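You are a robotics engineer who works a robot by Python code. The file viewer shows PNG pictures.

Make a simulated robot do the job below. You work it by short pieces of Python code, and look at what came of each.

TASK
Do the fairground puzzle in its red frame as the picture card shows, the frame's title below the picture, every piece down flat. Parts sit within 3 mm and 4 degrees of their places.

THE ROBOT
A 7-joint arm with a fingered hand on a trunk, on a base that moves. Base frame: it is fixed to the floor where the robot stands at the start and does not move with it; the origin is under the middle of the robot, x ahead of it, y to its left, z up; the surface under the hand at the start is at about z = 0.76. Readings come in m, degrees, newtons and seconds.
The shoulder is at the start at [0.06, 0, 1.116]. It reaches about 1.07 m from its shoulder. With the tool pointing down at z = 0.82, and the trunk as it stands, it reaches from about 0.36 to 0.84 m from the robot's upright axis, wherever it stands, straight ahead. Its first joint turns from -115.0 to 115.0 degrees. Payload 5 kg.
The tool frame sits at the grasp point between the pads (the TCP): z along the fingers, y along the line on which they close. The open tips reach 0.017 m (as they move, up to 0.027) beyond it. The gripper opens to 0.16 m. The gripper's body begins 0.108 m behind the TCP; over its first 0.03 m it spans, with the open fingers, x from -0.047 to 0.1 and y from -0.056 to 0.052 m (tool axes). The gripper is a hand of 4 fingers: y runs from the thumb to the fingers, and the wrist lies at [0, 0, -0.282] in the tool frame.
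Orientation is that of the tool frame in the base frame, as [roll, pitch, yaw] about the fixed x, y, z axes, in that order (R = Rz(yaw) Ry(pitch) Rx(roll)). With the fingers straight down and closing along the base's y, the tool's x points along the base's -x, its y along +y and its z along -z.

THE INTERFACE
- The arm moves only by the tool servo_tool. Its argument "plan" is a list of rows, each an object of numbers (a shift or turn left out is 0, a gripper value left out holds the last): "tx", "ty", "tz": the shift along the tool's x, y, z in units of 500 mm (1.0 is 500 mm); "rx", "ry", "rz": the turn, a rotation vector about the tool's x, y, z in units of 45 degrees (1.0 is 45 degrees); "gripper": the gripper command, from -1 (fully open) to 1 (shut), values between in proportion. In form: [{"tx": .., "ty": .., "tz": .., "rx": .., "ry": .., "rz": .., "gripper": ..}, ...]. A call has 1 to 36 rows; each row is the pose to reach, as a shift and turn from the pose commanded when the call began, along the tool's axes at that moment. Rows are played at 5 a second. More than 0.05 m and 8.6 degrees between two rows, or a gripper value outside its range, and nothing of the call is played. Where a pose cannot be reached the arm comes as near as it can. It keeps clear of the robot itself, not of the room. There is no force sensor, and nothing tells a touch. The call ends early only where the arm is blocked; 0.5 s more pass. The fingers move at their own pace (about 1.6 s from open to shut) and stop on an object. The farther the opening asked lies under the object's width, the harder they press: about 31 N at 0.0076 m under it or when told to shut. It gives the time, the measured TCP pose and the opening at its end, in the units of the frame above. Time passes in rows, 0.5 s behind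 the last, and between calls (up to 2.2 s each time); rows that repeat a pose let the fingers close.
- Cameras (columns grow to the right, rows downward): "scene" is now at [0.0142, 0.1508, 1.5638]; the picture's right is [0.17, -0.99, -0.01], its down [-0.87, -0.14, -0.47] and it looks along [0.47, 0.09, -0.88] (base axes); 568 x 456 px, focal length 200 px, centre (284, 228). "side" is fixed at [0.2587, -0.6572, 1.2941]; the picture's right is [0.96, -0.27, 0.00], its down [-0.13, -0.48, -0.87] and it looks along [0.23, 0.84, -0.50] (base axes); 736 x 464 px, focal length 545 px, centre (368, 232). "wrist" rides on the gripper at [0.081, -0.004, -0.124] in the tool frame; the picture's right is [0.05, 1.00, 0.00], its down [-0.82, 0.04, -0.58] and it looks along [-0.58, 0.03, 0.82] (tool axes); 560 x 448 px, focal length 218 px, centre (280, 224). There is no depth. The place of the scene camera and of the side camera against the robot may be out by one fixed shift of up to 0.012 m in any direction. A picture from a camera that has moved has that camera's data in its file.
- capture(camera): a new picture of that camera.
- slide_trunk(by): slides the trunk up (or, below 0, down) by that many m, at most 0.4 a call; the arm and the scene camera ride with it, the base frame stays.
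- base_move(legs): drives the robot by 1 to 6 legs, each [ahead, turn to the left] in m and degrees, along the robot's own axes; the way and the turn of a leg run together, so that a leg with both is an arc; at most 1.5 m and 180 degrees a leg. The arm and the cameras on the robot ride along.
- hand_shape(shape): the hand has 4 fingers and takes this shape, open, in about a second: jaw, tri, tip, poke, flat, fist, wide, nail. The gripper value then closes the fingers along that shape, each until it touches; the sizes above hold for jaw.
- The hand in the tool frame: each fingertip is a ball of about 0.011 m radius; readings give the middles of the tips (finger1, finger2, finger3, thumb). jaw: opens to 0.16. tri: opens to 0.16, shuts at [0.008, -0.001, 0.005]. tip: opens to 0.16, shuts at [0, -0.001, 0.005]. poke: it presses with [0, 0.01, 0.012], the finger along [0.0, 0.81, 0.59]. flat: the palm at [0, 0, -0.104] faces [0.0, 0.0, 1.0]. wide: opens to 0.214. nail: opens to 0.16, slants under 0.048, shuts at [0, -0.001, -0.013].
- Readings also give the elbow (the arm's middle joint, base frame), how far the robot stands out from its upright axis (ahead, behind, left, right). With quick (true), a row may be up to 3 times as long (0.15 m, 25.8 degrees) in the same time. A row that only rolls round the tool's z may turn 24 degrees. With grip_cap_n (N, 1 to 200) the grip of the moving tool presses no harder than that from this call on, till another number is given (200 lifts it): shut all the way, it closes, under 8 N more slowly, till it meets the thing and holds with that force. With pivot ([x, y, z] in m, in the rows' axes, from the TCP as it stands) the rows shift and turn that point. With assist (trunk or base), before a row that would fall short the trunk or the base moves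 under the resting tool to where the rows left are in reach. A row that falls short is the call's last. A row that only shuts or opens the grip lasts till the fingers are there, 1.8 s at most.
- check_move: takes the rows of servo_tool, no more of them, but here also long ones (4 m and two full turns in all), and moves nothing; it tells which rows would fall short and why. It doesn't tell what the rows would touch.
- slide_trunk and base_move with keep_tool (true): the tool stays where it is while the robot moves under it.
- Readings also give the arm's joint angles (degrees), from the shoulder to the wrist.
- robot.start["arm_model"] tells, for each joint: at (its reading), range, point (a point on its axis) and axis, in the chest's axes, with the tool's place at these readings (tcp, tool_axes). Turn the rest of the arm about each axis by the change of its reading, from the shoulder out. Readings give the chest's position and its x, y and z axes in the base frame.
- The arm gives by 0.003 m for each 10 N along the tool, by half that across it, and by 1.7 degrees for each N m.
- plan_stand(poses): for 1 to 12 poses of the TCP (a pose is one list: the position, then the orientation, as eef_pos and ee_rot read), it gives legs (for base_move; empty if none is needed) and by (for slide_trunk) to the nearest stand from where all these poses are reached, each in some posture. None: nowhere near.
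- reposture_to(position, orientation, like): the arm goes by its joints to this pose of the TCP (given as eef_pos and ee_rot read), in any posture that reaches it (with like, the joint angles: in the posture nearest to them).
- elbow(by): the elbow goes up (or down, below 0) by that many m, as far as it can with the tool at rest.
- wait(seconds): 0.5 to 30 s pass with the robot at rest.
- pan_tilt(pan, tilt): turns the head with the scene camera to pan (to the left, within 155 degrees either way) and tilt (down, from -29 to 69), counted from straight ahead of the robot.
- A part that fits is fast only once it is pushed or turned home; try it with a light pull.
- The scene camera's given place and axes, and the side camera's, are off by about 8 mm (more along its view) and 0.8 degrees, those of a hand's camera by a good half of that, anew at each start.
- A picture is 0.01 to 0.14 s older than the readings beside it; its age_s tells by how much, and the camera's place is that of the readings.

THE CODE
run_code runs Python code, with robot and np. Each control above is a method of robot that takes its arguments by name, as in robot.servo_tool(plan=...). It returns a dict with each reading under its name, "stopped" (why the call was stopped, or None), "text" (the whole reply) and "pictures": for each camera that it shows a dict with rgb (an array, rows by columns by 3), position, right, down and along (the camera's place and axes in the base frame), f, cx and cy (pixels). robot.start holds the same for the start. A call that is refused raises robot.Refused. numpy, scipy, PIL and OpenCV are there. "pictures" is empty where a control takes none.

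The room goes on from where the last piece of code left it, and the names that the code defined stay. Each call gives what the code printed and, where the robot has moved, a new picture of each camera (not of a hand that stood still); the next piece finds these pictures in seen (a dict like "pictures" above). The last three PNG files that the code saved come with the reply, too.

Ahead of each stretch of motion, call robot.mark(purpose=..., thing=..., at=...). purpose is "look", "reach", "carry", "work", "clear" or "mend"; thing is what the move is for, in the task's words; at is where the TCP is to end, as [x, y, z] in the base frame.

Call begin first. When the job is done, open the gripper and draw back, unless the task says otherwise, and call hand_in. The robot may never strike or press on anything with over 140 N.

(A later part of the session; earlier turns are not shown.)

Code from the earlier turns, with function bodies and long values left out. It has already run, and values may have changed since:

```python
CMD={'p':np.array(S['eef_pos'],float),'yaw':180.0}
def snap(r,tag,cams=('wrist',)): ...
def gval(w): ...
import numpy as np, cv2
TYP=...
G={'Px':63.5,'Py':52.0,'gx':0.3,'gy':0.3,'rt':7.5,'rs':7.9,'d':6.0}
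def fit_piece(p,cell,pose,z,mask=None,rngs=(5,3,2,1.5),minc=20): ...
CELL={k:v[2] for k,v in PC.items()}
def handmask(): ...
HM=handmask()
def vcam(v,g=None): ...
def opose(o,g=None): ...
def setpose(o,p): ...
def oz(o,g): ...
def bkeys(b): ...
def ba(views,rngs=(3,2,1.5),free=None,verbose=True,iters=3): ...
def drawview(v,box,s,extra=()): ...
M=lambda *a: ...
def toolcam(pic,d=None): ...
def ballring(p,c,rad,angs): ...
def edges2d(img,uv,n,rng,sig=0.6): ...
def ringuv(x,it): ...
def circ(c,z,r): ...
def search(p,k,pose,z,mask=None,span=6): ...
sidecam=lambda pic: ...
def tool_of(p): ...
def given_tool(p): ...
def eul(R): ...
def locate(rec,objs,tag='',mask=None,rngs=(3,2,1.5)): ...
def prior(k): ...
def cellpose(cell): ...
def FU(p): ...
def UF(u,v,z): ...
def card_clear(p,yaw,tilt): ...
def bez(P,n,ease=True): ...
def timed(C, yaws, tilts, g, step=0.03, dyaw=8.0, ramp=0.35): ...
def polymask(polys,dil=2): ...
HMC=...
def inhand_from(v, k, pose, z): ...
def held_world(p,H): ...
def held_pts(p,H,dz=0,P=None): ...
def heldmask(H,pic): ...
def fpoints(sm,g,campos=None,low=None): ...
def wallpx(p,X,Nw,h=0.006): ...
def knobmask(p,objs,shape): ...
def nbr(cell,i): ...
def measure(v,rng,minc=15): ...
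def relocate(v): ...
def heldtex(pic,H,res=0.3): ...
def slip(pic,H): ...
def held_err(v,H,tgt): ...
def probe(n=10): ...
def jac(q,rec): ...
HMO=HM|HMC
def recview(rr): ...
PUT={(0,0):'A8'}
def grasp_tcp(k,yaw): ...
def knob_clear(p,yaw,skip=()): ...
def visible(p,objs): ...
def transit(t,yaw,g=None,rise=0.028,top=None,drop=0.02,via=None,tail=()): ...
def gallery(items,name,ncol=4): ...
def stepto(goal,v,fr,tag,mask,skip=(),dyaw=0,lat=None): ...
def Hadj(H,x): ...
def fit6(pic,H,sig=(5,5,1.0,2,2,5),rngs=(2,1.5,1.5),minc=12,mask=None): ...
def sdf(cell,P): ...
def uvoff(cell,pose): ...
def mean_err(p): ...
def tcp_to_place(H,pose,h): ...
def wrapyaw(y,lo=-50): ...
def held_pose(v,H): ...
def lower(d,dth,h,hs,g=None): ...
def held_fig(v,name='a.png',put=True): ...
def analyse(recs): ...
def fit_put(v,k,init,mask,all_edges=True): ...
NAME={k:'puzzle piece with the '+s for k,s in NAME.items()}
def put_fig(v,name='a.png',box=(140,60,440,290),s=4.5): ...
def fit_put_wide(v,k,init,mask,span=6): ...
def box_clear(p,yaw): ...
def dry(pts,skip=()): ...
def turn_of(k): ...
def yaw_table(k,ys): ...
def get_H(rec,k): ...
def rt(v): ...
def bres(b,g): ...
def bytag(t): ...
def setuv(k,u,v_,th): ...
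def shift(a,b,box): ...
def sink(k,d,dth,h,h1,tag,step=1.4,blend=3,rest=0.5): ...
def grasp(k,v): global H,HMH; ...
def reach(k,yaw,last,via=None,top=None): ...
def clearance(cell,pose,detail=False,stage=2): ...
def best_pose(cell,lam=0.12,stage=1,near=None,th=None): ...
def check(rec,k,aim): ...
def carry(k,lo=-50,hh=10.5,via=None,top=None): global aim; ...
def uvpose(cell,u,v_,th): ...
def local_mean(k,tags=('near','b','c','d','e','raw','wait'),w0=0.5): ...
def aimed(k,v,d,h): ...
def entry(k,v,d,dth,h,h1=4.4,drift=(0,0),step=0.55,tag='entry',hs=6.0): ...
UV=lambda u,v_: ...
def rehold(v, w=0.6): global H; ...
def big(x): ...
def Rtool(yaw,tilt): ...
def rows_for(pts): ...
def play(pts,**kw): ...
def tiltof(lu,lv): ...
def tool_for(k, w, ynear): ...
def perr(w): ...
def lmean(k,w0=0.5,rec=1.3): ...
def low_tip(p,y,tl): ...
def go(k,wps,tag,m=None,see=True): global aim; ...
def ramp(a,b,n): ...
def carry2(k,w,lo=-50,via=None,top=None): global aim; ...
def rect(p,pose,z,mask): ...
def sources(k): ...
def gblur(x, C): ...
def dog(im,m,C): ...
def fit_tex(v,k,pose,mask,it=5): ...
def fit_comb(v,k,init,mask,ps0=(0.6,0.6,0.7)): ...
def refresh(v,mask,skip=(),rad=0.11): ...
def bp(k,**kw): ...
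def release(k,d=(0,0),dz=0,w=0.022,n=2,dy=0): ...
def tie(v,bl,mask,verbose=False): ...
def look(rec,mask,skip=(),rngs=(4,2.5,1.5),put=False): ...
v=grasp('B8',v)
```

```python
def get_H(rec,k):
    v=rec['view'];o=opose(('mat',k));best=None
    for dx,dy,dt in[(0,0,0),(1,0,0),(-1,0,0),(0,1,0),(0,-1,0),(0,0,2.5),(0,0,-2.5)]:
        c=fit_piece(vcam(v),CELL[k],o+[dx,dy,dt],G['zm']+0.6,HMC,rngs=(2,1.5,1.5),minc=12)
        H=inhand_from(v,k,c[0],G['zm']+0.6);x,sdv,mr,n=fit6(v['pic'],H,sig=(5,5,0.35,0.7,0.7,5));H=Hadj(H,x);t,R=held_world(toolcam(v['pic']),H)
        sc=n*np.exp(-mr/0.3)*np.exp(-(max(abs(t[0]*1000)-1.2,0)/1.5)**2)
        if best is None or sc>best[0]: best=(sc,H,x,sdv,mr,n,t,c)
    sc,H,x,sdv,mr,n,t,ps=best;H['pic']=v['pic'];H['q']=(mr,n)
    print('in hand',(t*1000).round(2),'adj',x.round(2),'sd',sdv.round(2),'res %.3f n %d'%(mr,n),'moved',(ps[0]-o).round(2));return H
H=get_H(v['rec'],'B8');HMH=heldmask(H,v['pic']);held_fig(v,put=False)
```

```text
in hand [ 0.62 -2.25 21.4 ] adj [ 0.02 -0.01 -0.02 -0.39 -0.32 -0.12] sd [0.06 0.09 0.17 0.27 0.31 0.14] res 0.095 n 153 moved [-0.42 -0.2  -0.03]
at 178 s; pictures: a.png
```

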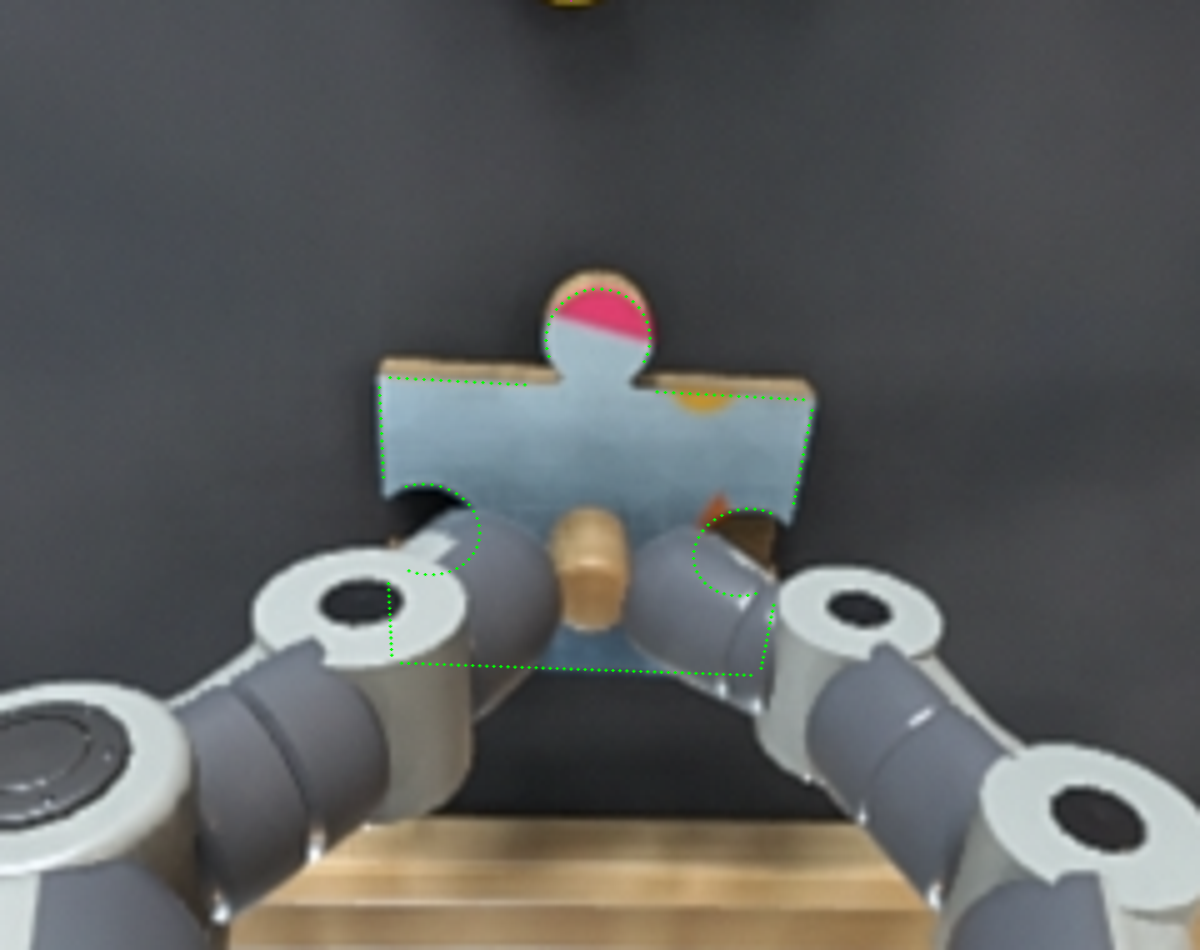

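```python
v=carry2('B8',(-1.15,0.4,0.2,10.2,0,3));held_fig(v)
```

```text
yaw 201.1 clear at seat (np.float64(0.0117358117925934), 'A4')
21 rows; every row is in reach ; card 0.091 rails 0.024 knobs 0.0194 A4
B8_near t=182.7 vis-cmd [-0.54 -1.07 -0.01] [ 0.19 -0.06  0.28] n 626 laid 4 res 0.14 sd [0.09 0.12 0.06]
slip [ 0.69 -0.05 -0.4 ] edge fit [ 0.06 -0.03 -0.07  0.36 -0.91 -0.16] res 0.09
to go (u,v) [-0.12  0.87] turn -0.27 piece top over seat 10.67 lean u,v [0.09 2.94]
at [-1.03 -0.47  0.47] gaps1 {'rim': 1.29, 'D7': -0.03} gaps2 
this err [-0.51 -0.99 -0.02  0.28] [5.2, 35.3, 26.2, 123.2, -39.8, 29.1, -72.9]
   D7 (0, 4) [-1.    0.65  0.  ] tex [-0.99  0.61 -0.  ] was [-0.99  0.61  0.01] sd [0.06 0.07 0.11] 88
at 183 s; pictures: scene, wrist, side, a.png
```

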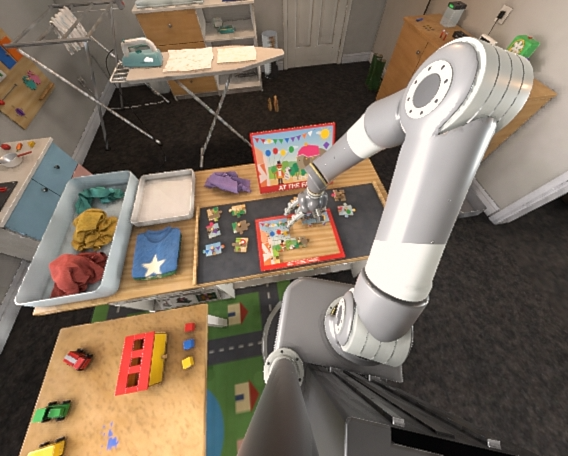

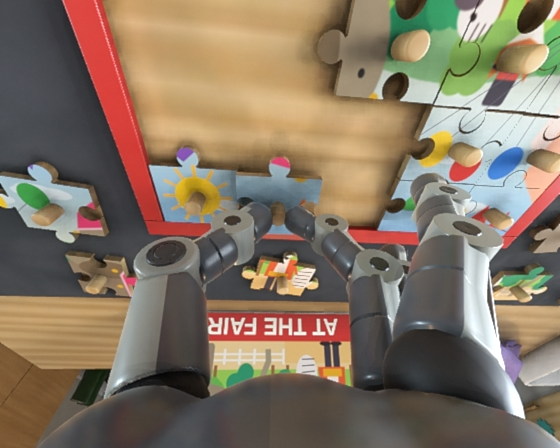

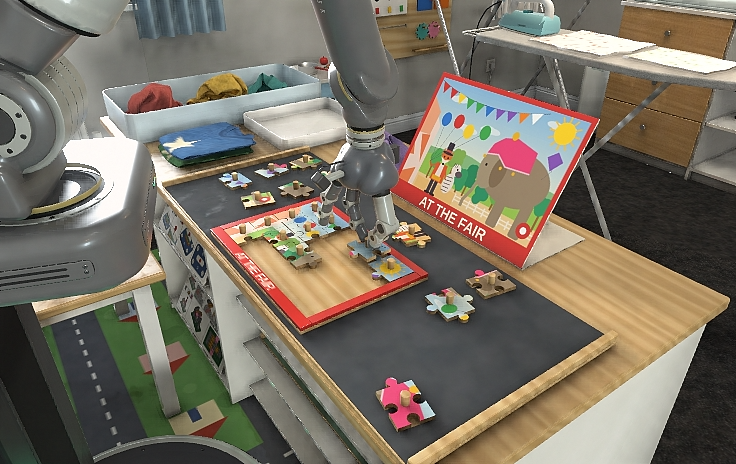

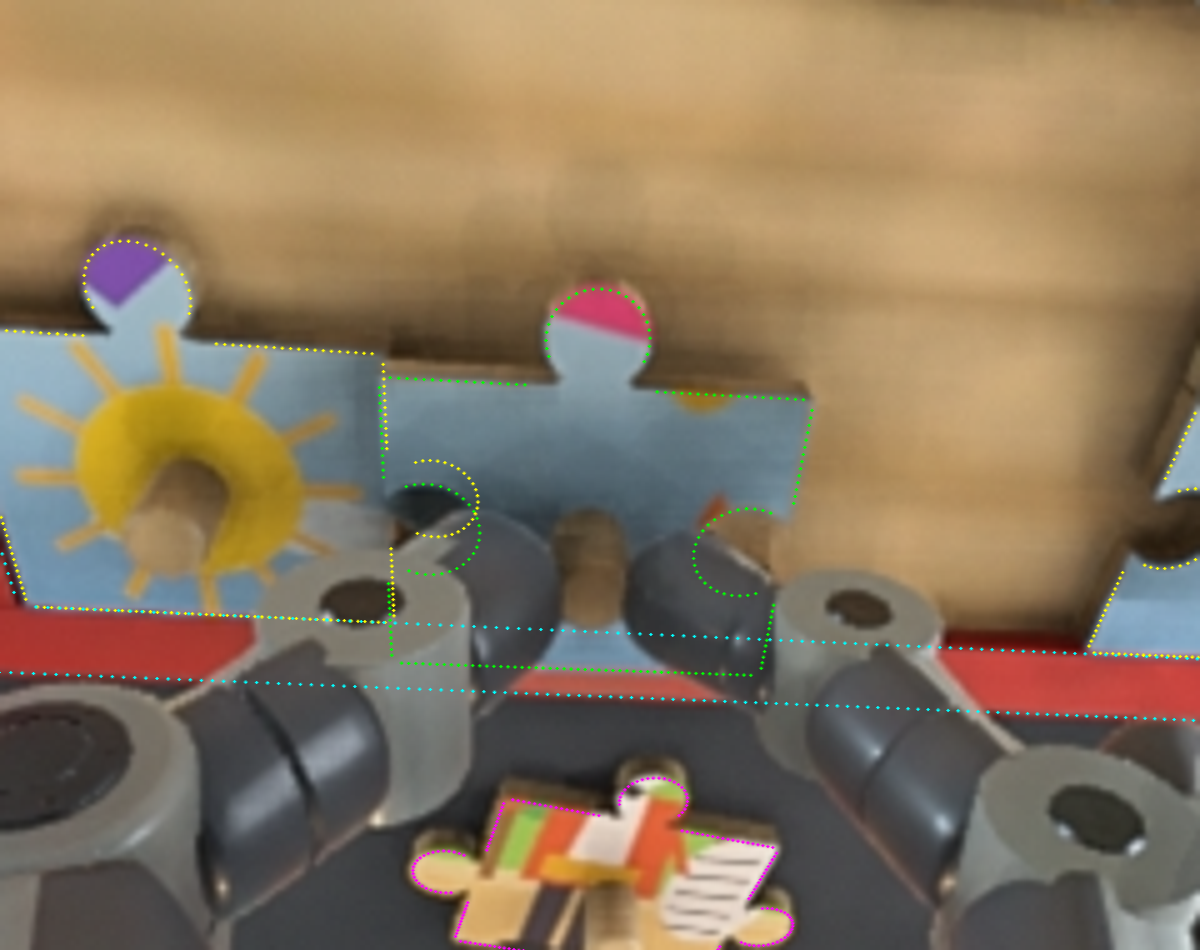

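```python
H=Hadj(H,v['x6']*0.7);H['pic']=v['pic']
w=(-1.1,0.45,0.15)
v=go('B8',[(*w,9.4,0,3),(*w,8.5,0,3),(*w,7.9,0,3)],'b')
```

```text
mean err [-0.32 -0.9  -0.13  0.18]
B8_b t=183.6 vis-cmd [-0.62 -0.22  0.25] [ 0.2  -0.05  0.38] n 615 laid 4 res 0.14 sd [0.09 0.12 0.06]
slip [ 0.02  0.01 -0.02] edge fit [ 0.01 -0.02  0.01  0.1  -0.22 -0.02] res 0.10
to go (u,v) [ 0.81 -0.  ] turn -0.19 piece top over seat 8.27 lean u,v [0.7  3.19]
at [-1.91  0.45  0.34] gaps1 {'rim': 0.44, 'D7': 0.5} gaps2 
this err [-0.59 -0.14  0.24  0.38] width 0.0107
   D7 (0, 4) [-0.99  0.67 -0.01] tex [-0.98  0.61 -0.  ] was [-1.    0.65  0.  ] sd [0.05 0.07 0.11] 90
at 184 s; pictures: scene, wrist, side
```

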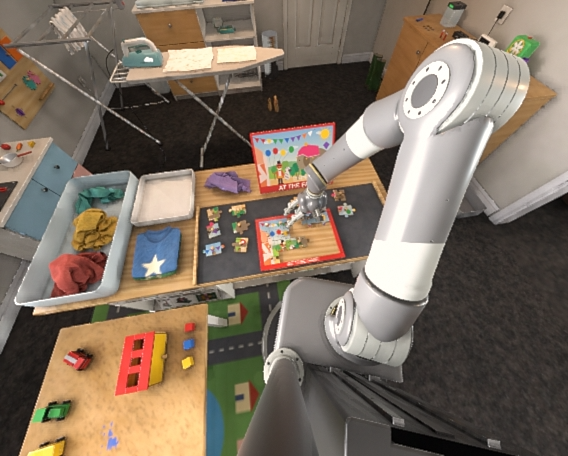

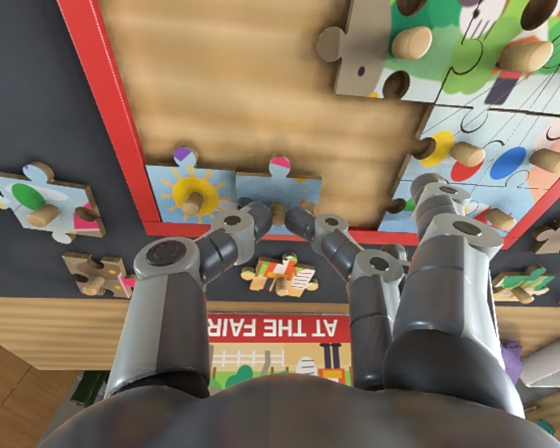

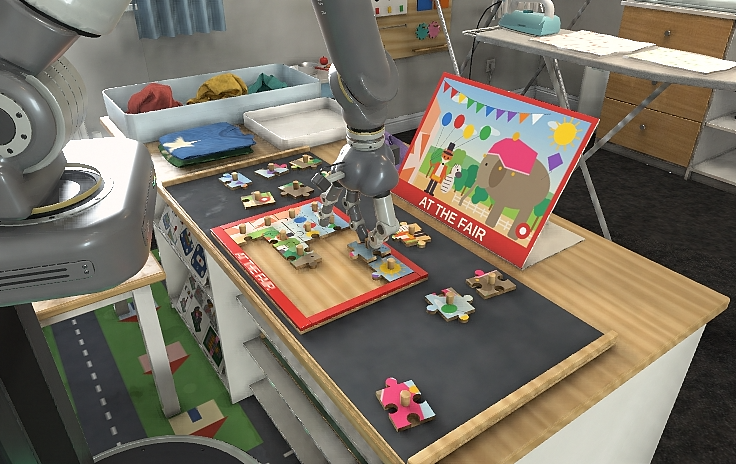

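```python
v=go('B8',ramp((-1.25,0.3,0.1,7.9,0,3),(-1.25,0.3,0.1,5.2,0,3),5)+[(-1.2,0.0,0.1,4.6,0,2.5),(-1.1,-0.1,0.1,4.0,0,1.5),(-1.0,-0.1,0.1,3.6,0,0.5)],'entry');held_fig(v)
```

```text
mean err [-0.47 -0.53  0.07  0.28]
B8_entry t=185.7 vis-cmd [ 0.09 -0.89  0.02] [0.1  0.03 0.09] n 620 laid 5 res 0.14 sd [0.09 0.11 0.06]
slip [-0.02 -0.02 -0.07] edge fit [ 0.02 -0.03  0.02  0.12 -0.18 -0.01] res 0.09
to go (u,v) [-0.49 -0.41] turn 0.19 piece top over seat 3.56 lean u,v [0.77 0.58]
at [-0.51  0.31 -0.09] gaps1 {'rim': 0.72, 'D7': 0.21} gaps2 
this err [ 0.08 -0.85  0.02  0.09] width 0.0107
   D7 (0, 4) [-1.    0.58  0.16] tex [-1.01  0.54  0.15] was [-0.99  0.67 -0.01] sd [0.05 0.07 0.1 ] 89
at 186 s; pictures: scene, wrist, side, a.png
```

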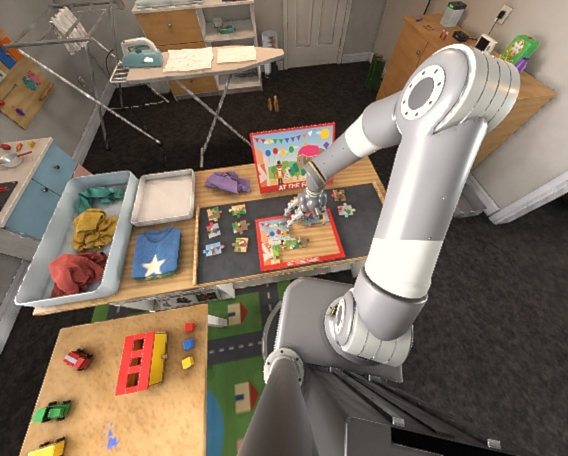

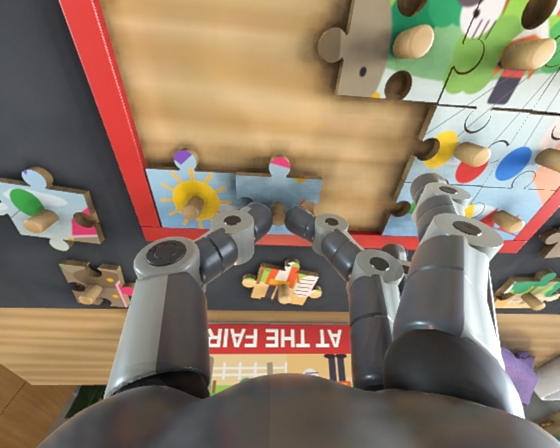

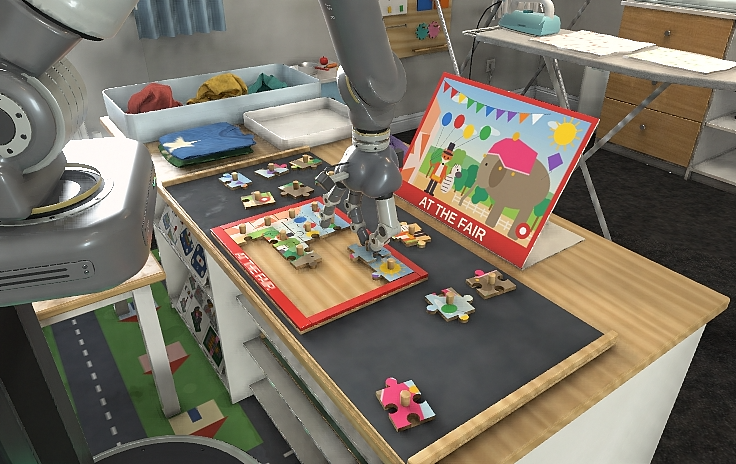

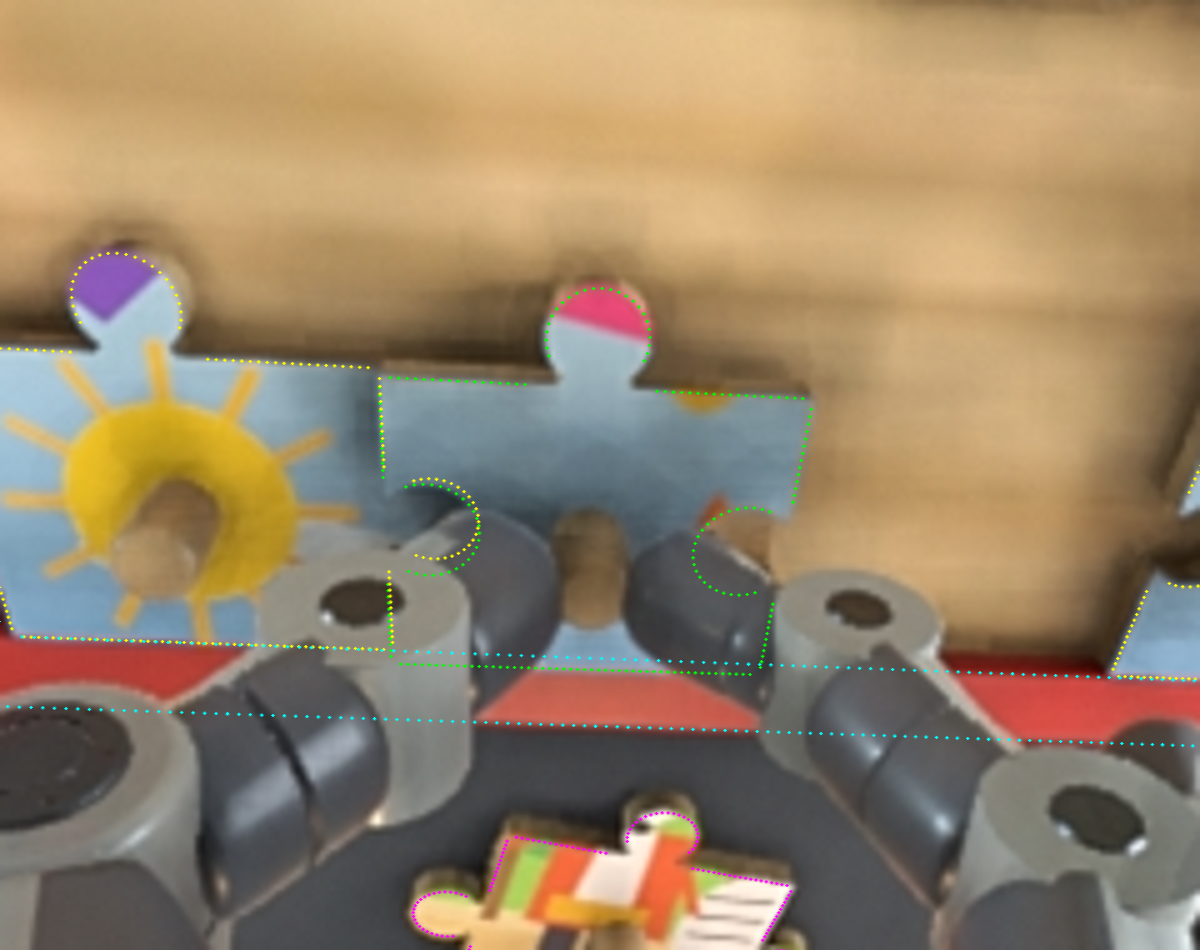

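```python
def put(k,wps,w=0.022,m=None):
    m=lmean(k,rec=1.7) if m is None else m;pts=[]
    for q in wps:
        q=list(q)+[0]*(6-len(q));p,y,tl=tool_for(k,q,CMD['yaw']);assert low_tip(p,y,tl)>1.2,('spare finger low',low_tip(p,y,tl))
        pts.append((p-m[:3]/1000,y-m[3],tl,None))
    assert np.linalg.norm(pts[0][0]-CMD['p'])<0.004
    p=pts[-1][0];r=play(pts+[pts[-1][:3]+(gval(w),)])
    robot.mark(purpose='clear',thing=NAME[k],at=[float(p[0]),float(p[1]),0.83])
    rec=snap(r,k+'_open');v=look(rec,HMH|HM)
    init=held_pose(v,H);setpose(('put',k),init);PUT[CELL[k]]=k
    ps,sd,n,pt=fit_comb(v,k,init,HMO,ps0=(1.0,1.0,1.0));setpose(('put',k),ps);print('laid',k,uvoff(CELL[k],ps),'sd',sd.round(2),n,'held said',uvoff(CELL[k],init),'h %.1f'%(held_world(vcam(v),H)[0][2]*1000-G['zp']))
    refresh(v,HMO,skip=(k,))
    return v
v=put('B8',[(0.0,0.0,0,2.7),(0.5,0.0,0,1.9),(0.55,0,0,1.7)]);put_fig(v)
yaw_table('C1',[0,19.6,45,70,90,109.6,130])
```

```text
B8_open t=187.8 vis-cmd [-0.41 -0.4  -0.88] [0.28 0.   0.12] n 548 laid 4 res 0.14 sd [0.09 0.13 0.06]
laid B8 [-0.17 -0.49 -0.17] sd [0.06 0.11 0.17] 116 held said [ 0.15 -0.06 -0.07] h 0.7
   D7 (0, 4) [-0.48  0.21  0.18] tex [-0.48  0.16  0.16] was [-1.    0.58  0.16] sd [0.05 0.07 0.11] 91 
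C1 pick 0: knobs 1 rails 25 card 285 ['place -5: knobs 11 card 152']
C1 pick 20: knobs 18 rails 23 card 255 ['place 15: knobs 12 card 147']
C1 pick 45: knobs 7 rails 26 card 225 ['place 40: knobs 6 card 126']
C1 pick 70: knobs 18 rails 33 card 227 ['place 65: knobs 5 card 93']
C1 pick 90: knobs 1 rails 39 card 224 ['place 85: knobs 20 card 80']
C1 pick 110: knobs 16 rails 23 card 244 ['place 105: knobs 5 card 80']
C1 pick 130: knobs 2 rails 2 card 280 ['place 125: knobs 32 card 78']
at 188 s; pictures: scene, wrist, side, a.png
```

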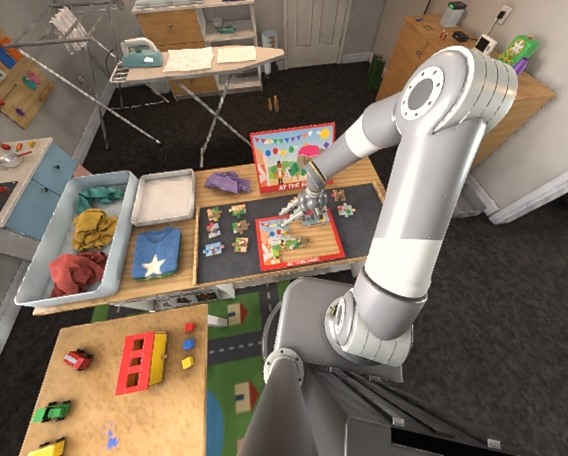

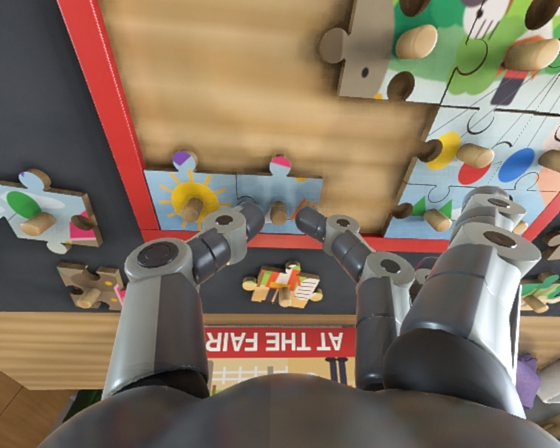

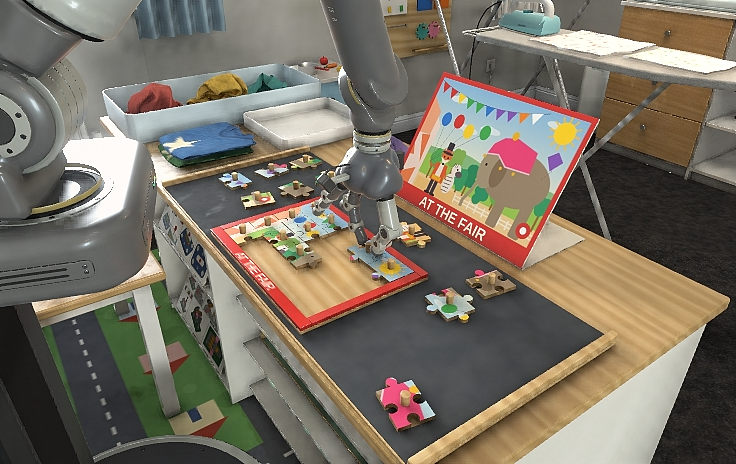

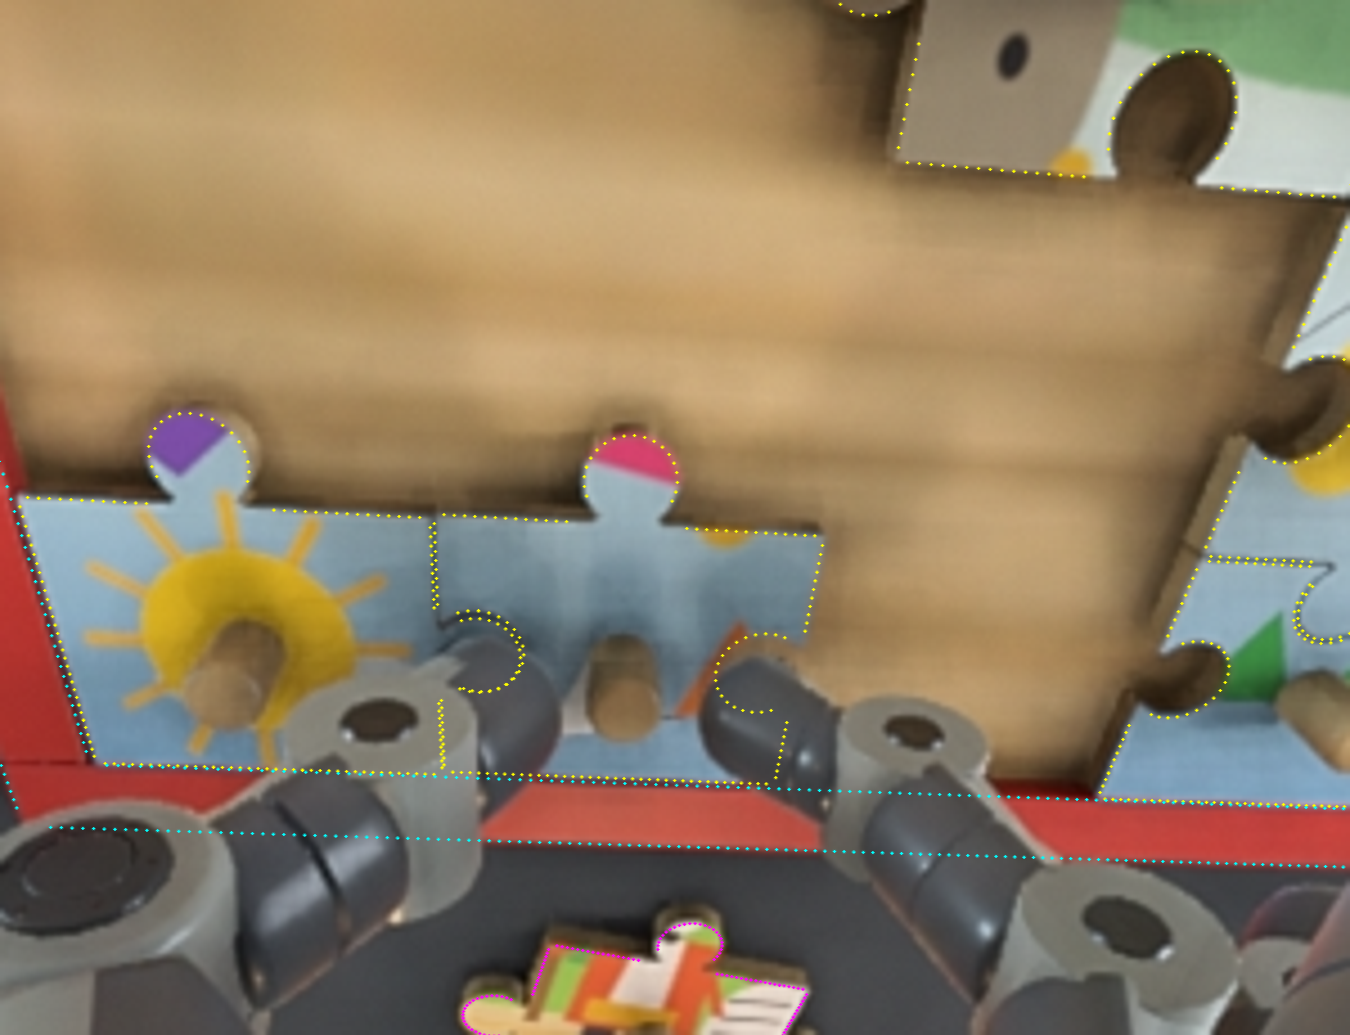

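```python
refresh(v,HMO,skip=('B8','D7'),rad=0.14);print(NAME['C1']);v=reach('C1',19.6,'B8')
```

```text
D2 (0, 1) [-0.42  0.11  0.15] tex [-0.3   0.23  0.22] was [-0.3   0.23  0.22] sd [0.17 0.1  0.28] 68 
   A4 (1, 1) [-0.19 -0.18  0.32] tex [-0.23 -0.25  0.05] was [-0.15  0.28 -0.1 ] sd [0.08 0.06 0.16] 77 
   C8 (2, 2) [ 0.95 -0.99  0.2 ] tex [ 0.93 -0.88  0.12] was [ 0.98 -0.79  0.1 ] sd [0.04 0.05 0.08] 159 
puzzle piece with the purple flags
29 rows; every row is in reach ; card 0.129 rails 0.034 knobs 0.0185 A4
C1_hover t=194.1 vis-cmd [-0.08 -1.   -0.2 ] [ 0.08 -0.07 -0.05] n 572 laid 0 res 0.09 sd [0.15 0.14 0.12]
piece found [ 0.02  0.1  -0.1 ] (np.float64(0.11069076646123306), 118)
at 194 s; pictures: scene, wrist, side
```

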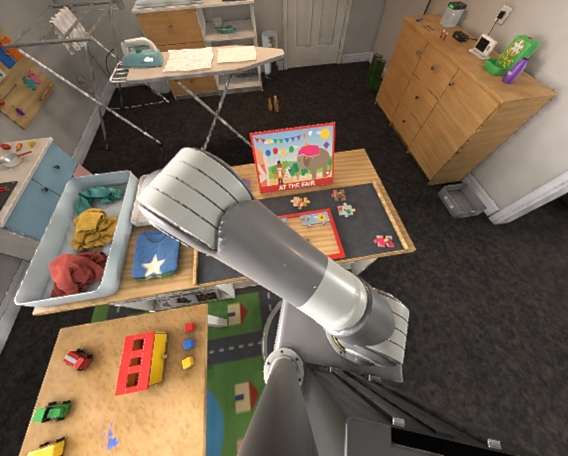

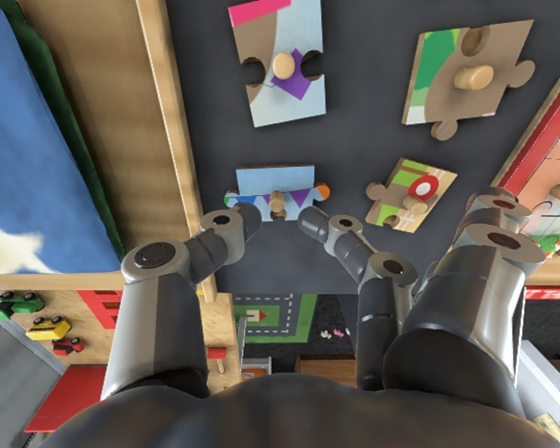

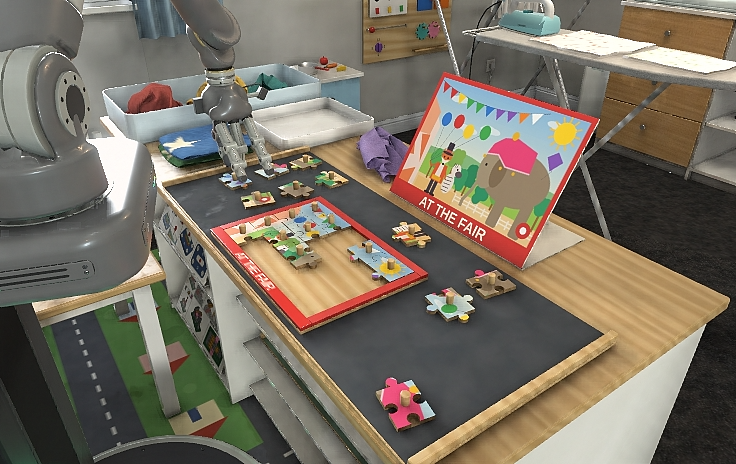

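```python
vh=v;v=grasp('C1',v);held_fig(v,put=False)
gallery([(('mat',k),w) for w in(vh,v) for k in('B1','B2','C2')],'b.png',3)
w=bp('C1',lam=0.03);w2=bp('C1',lam=0.03,stage=2);print(TYP[(1,4)],TYP[(2,4)],TYP[(3,4)])
```

```text
width 0.0091 [-0.0003, 0.0126, 0.0057] [0.0002, -0.018, 0.0037]
C1_shut t=196.5 vis-cmd [-0.23 -0.24 -0.61] [ 0.13  0.01 -0.04] n 399 laid 0 res 0.08 sd [0.13 0.14 0.13]
in hand [-0.28 -2.01 20.82] adj [ 0.01  0.21  0.49  0.52  0.89 -0.42] sd [0.05 0.09 0.18 0.45 0.4  0.18] res 0.082 n 150 moved [-0.53  0.5   3.81]
aim stage 2 [-0.26 -0.12 -0.38] {'rim': 0.98, 'D2': 0.75, 'A4': 1.16, 'B8': 0.77}
aim stage 1 [-0.26 -0.02 -0.26] {'rim': 0.95, 'D2': 0.76, 'A4': 1.22, 'B8': 0.88}
aim stage 2 [-0.26 -0.12 -0.38] {'rim': 0.98, 'D2': 0.75, 'A4': 1.16, 'B8': 0.77}
(1, 0, -1, -1) (1, 0, 1, -1) (-1, 0, 1, 0)
at 196 s; pictures: scene, wrist, side, a.png, b.png
```

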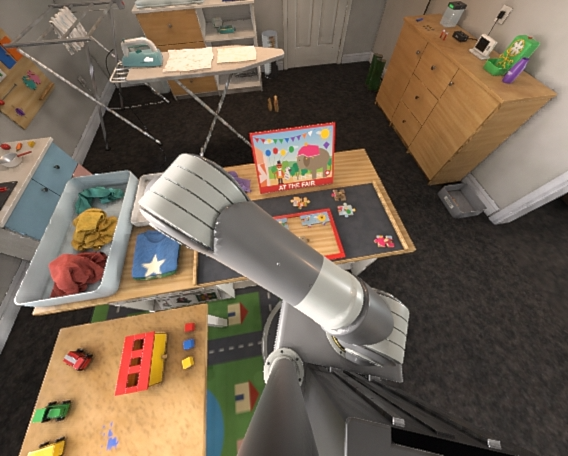

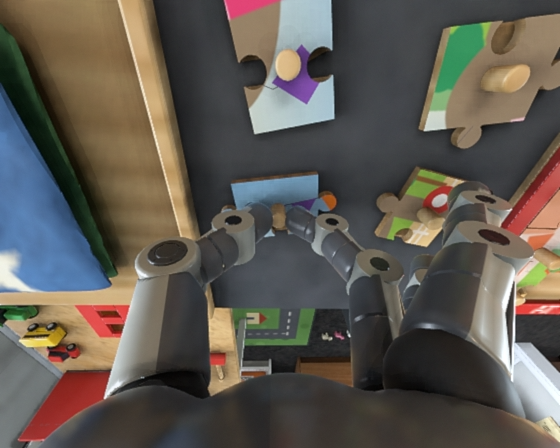

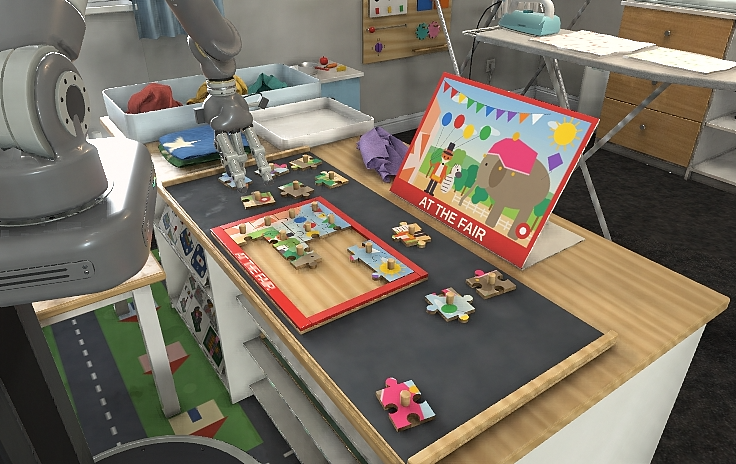

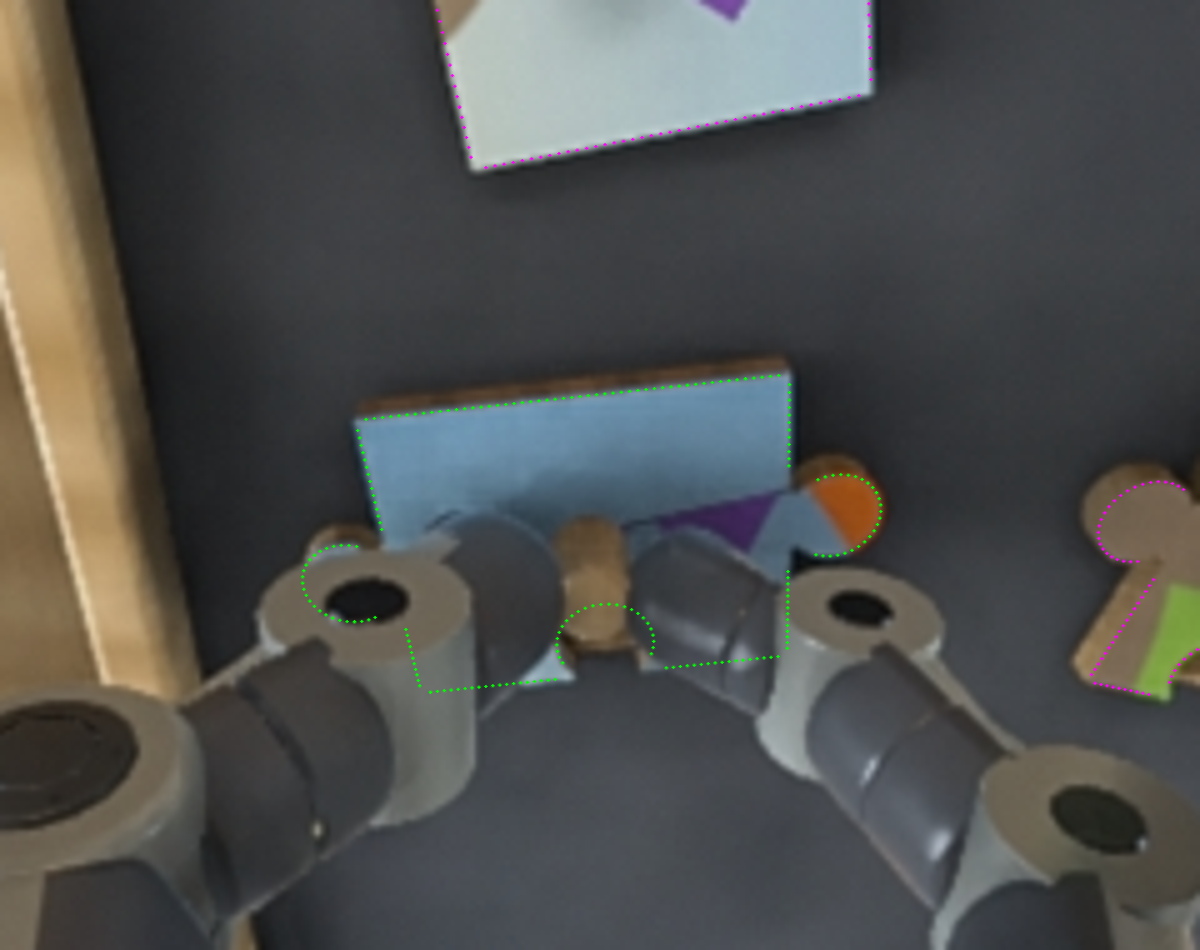

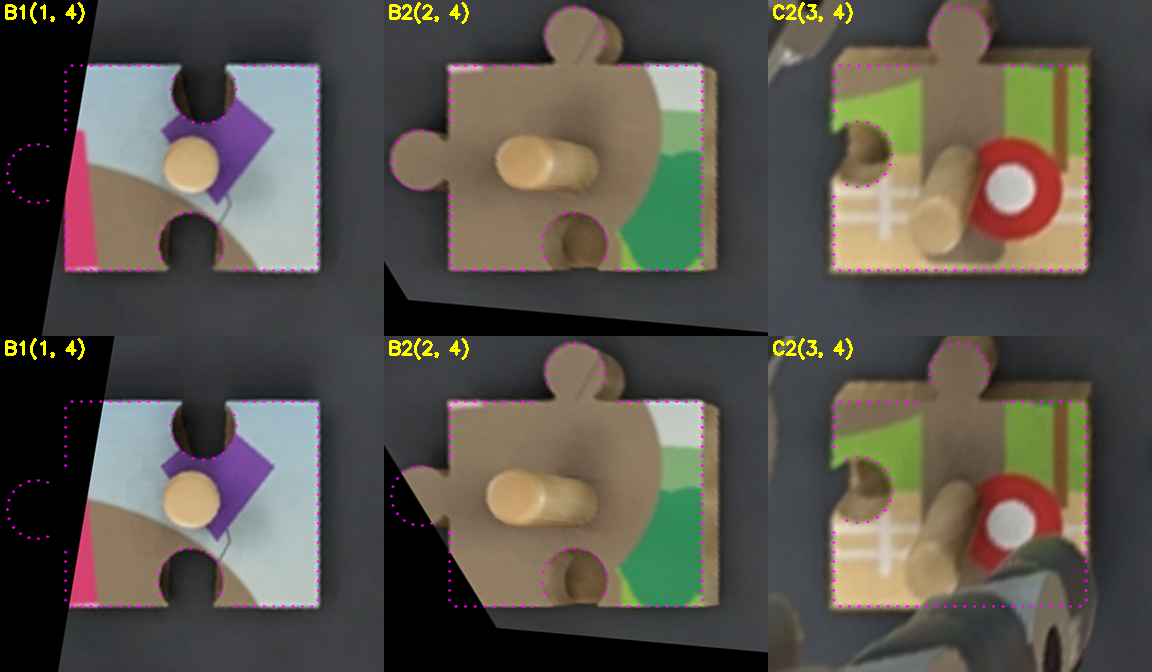

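```python
v=carry2('C1',(-0.26,-0.1,-0.3,10.0));held_fig(v)
```

```text
yaw 11.1 clear at seat (np.float64(0.007508860342314943), 'D7')
20 rows; every row is in reach ; card 0.152 rails 0.027 knobs 0.0159 D7
C1_near t=200.8 vis-cmd [ 1.28 -0.21 -0.39] [-0.24 -0.07  0.25] n 436 laid 6 res 0.11 sd [0.08 0.11 0.04]
slip [-0.01  0.35  0.79] edge fit [ 0.19  0.12 -0.09 -0.6   0.91  0.65] res 0.08
to go (u,v) [-0.03 -1.23] turn -0.25 piece top over seat 9.97 lean u,v [-0.52  0.46]
at [-0.23  1.13 -0.05] gaps1 {'rim': -0.09, 'D2': -0.16, 'A4': 2.16, 'B8': 0.84} gaps2 {'rim': -0.09, 'D2': -0.16, 'A4': 2.16, 'B8': -0.67}
this err [ 1.3  -0.3  -0.39  0.25] [-41.6, 35.4, -15.5, 119.1, 4.9, 32.6, 87.4]
   D2 (0, 1) [-0.24 -0.05 -0.6 ] tex [-0.24 -0.18 -0.92] was [-0.42  0.11  0.15] sd [0.16 0.1  0.36] 0 
   A4 (1, 1) [-0.3  -0.06  0.39] tex [-0.72 -0.46  0.73] was [-0.19 -0.18  0.32] sd [0.33 0.14 0.57] 21 (kept old)
   C8 (2, 2) [ 0.69 -0.92  0.31] tex [ 0.7  -0.93  0.44] was [ 0.95 -0.99  0.2 ] sd [0.07 0.07 0.13] 206 
   B8 (0, 3) [-0.47 -0.25 -0.07] tex [-0.44 -0.24  0.01] was [-0.17 -0.49 -0.17] sd [0.08 0.08 0.15] 38
at 201 s; pictures: scene, wrist, side, a.png
```

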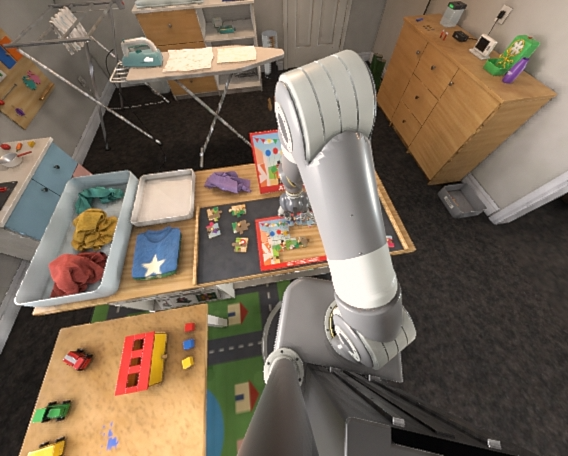

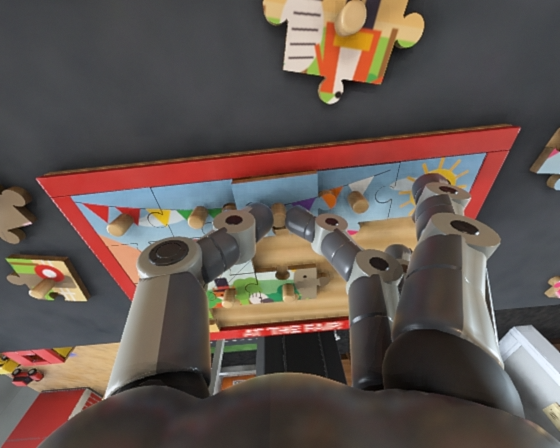

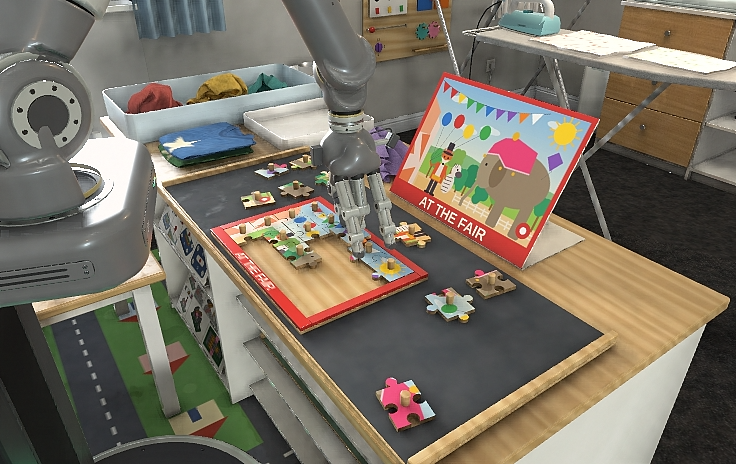

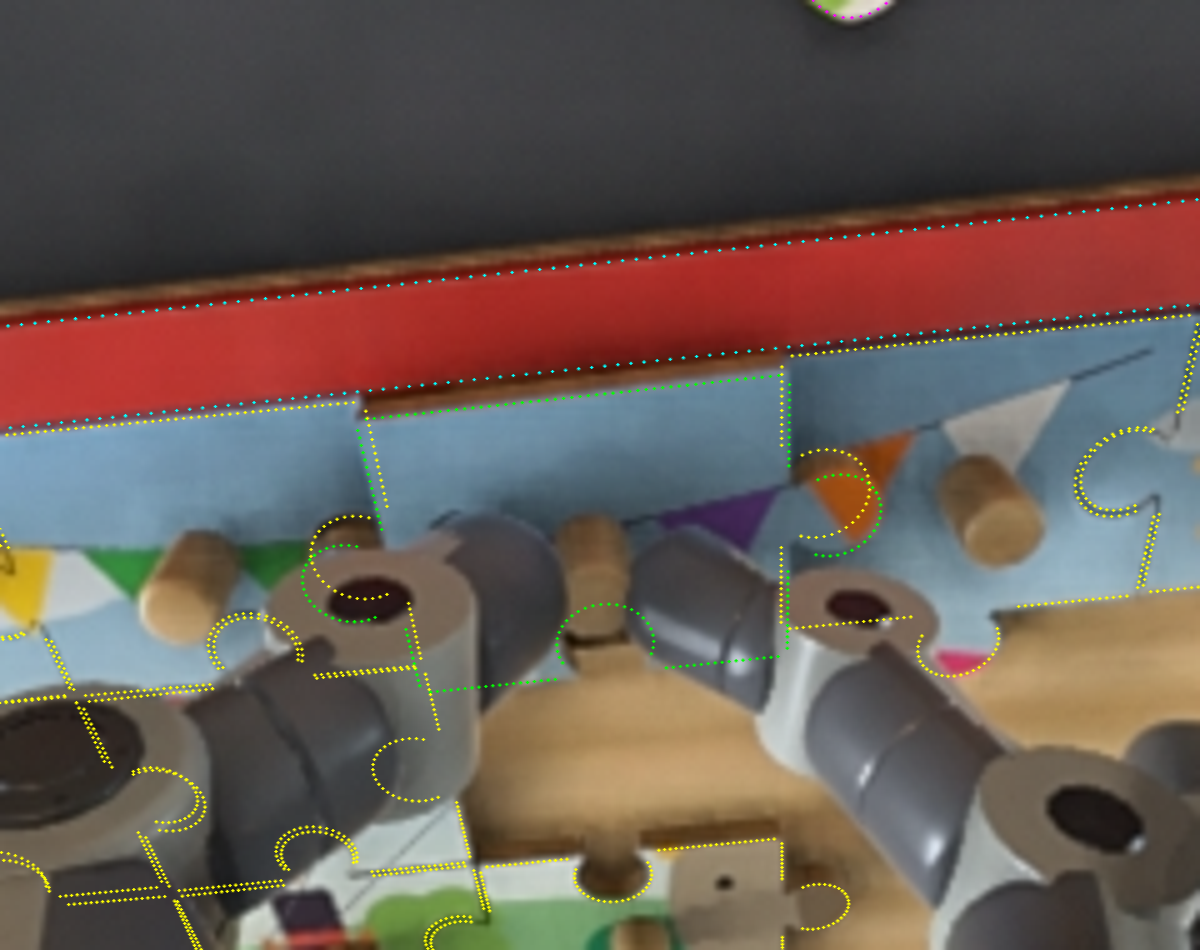

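```python
x=v['x6'].copy();x[3:5]*=0.7;x[5]=0.7;H=Hadj(H,x);H['pic']=v['pic']
setuv('D2',-0.45,0.15,0.1);w=bp('C1',lam=0.03,stage=2)
v=go('C1',[(*w,9.1),(*w,8.2),(*w,7.5)],'b')
```

```text
aim stage 2 [-0.44 -0.02 -0.2 ] {'rim': 0.99, 'D2': 0.71, 'A4': 1.09, 'B8': 0.76}
mean err [ 0.98 -0.4  -0.38  0.16]
C1_b t=201.5 vis-cmd [ 0.94 -0.56 -0.42] [-0.17 -0.1   0.01] n 438 laid 6 res 0.10 sd [0.07 0.11 0.04]
slip [-0.07 -0.01 -0.02] edge fit [-0.   -0.01  0.04 -0.32  0.37 -0.09] res 0.07
to go (u,v) [-0.21  0.08] turn 0.15 piece top over seat 7.46 lean u,v [-1.22  0.1 ]
at [-0.23 -0.1  -0.35] gaps1 {'rim': 0.98, 'D2': 0.71, 'A4': 1.19, 'B8': 0.47} gaps2 {'rim': 0.98, 'D2': 0.71, 'A4': 1.19, 'B8': 0.47}
this err [ 0.97 -0.63 -0.42  0.01] width 0.0083
   D2 (0, 1) [-0.22  0.09 -0.53] tex [-0.21 -0.01 -0.78] was [-0.45  0.15  0.1 ] sd [0.16 0.1  0.36] 0 
   A4 (1, 1) [-0.34  0.02  0.31] tex [-0.01  0.36  0.27] was [-0.19 -0.18  0.32] sd [0.32 0.13 0.55] 23 (kept old)
   C8 (2, 2) [ 0.7  -0.89  0.26] tex [ 0.68 -0.92  0.36] was [ 0.69 -0.92  0.31] sd [0.07 0.06 0.13] 211 
   B8 (0, 3) [-0.54 -0.19 -0.04] tex [-0.54 -0.21 -0.06] was [-0.47 -0.25 -0.07] sd [0.07 0.08 0.14] 41
at 202 s; pictures: scene, wrist, side
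```

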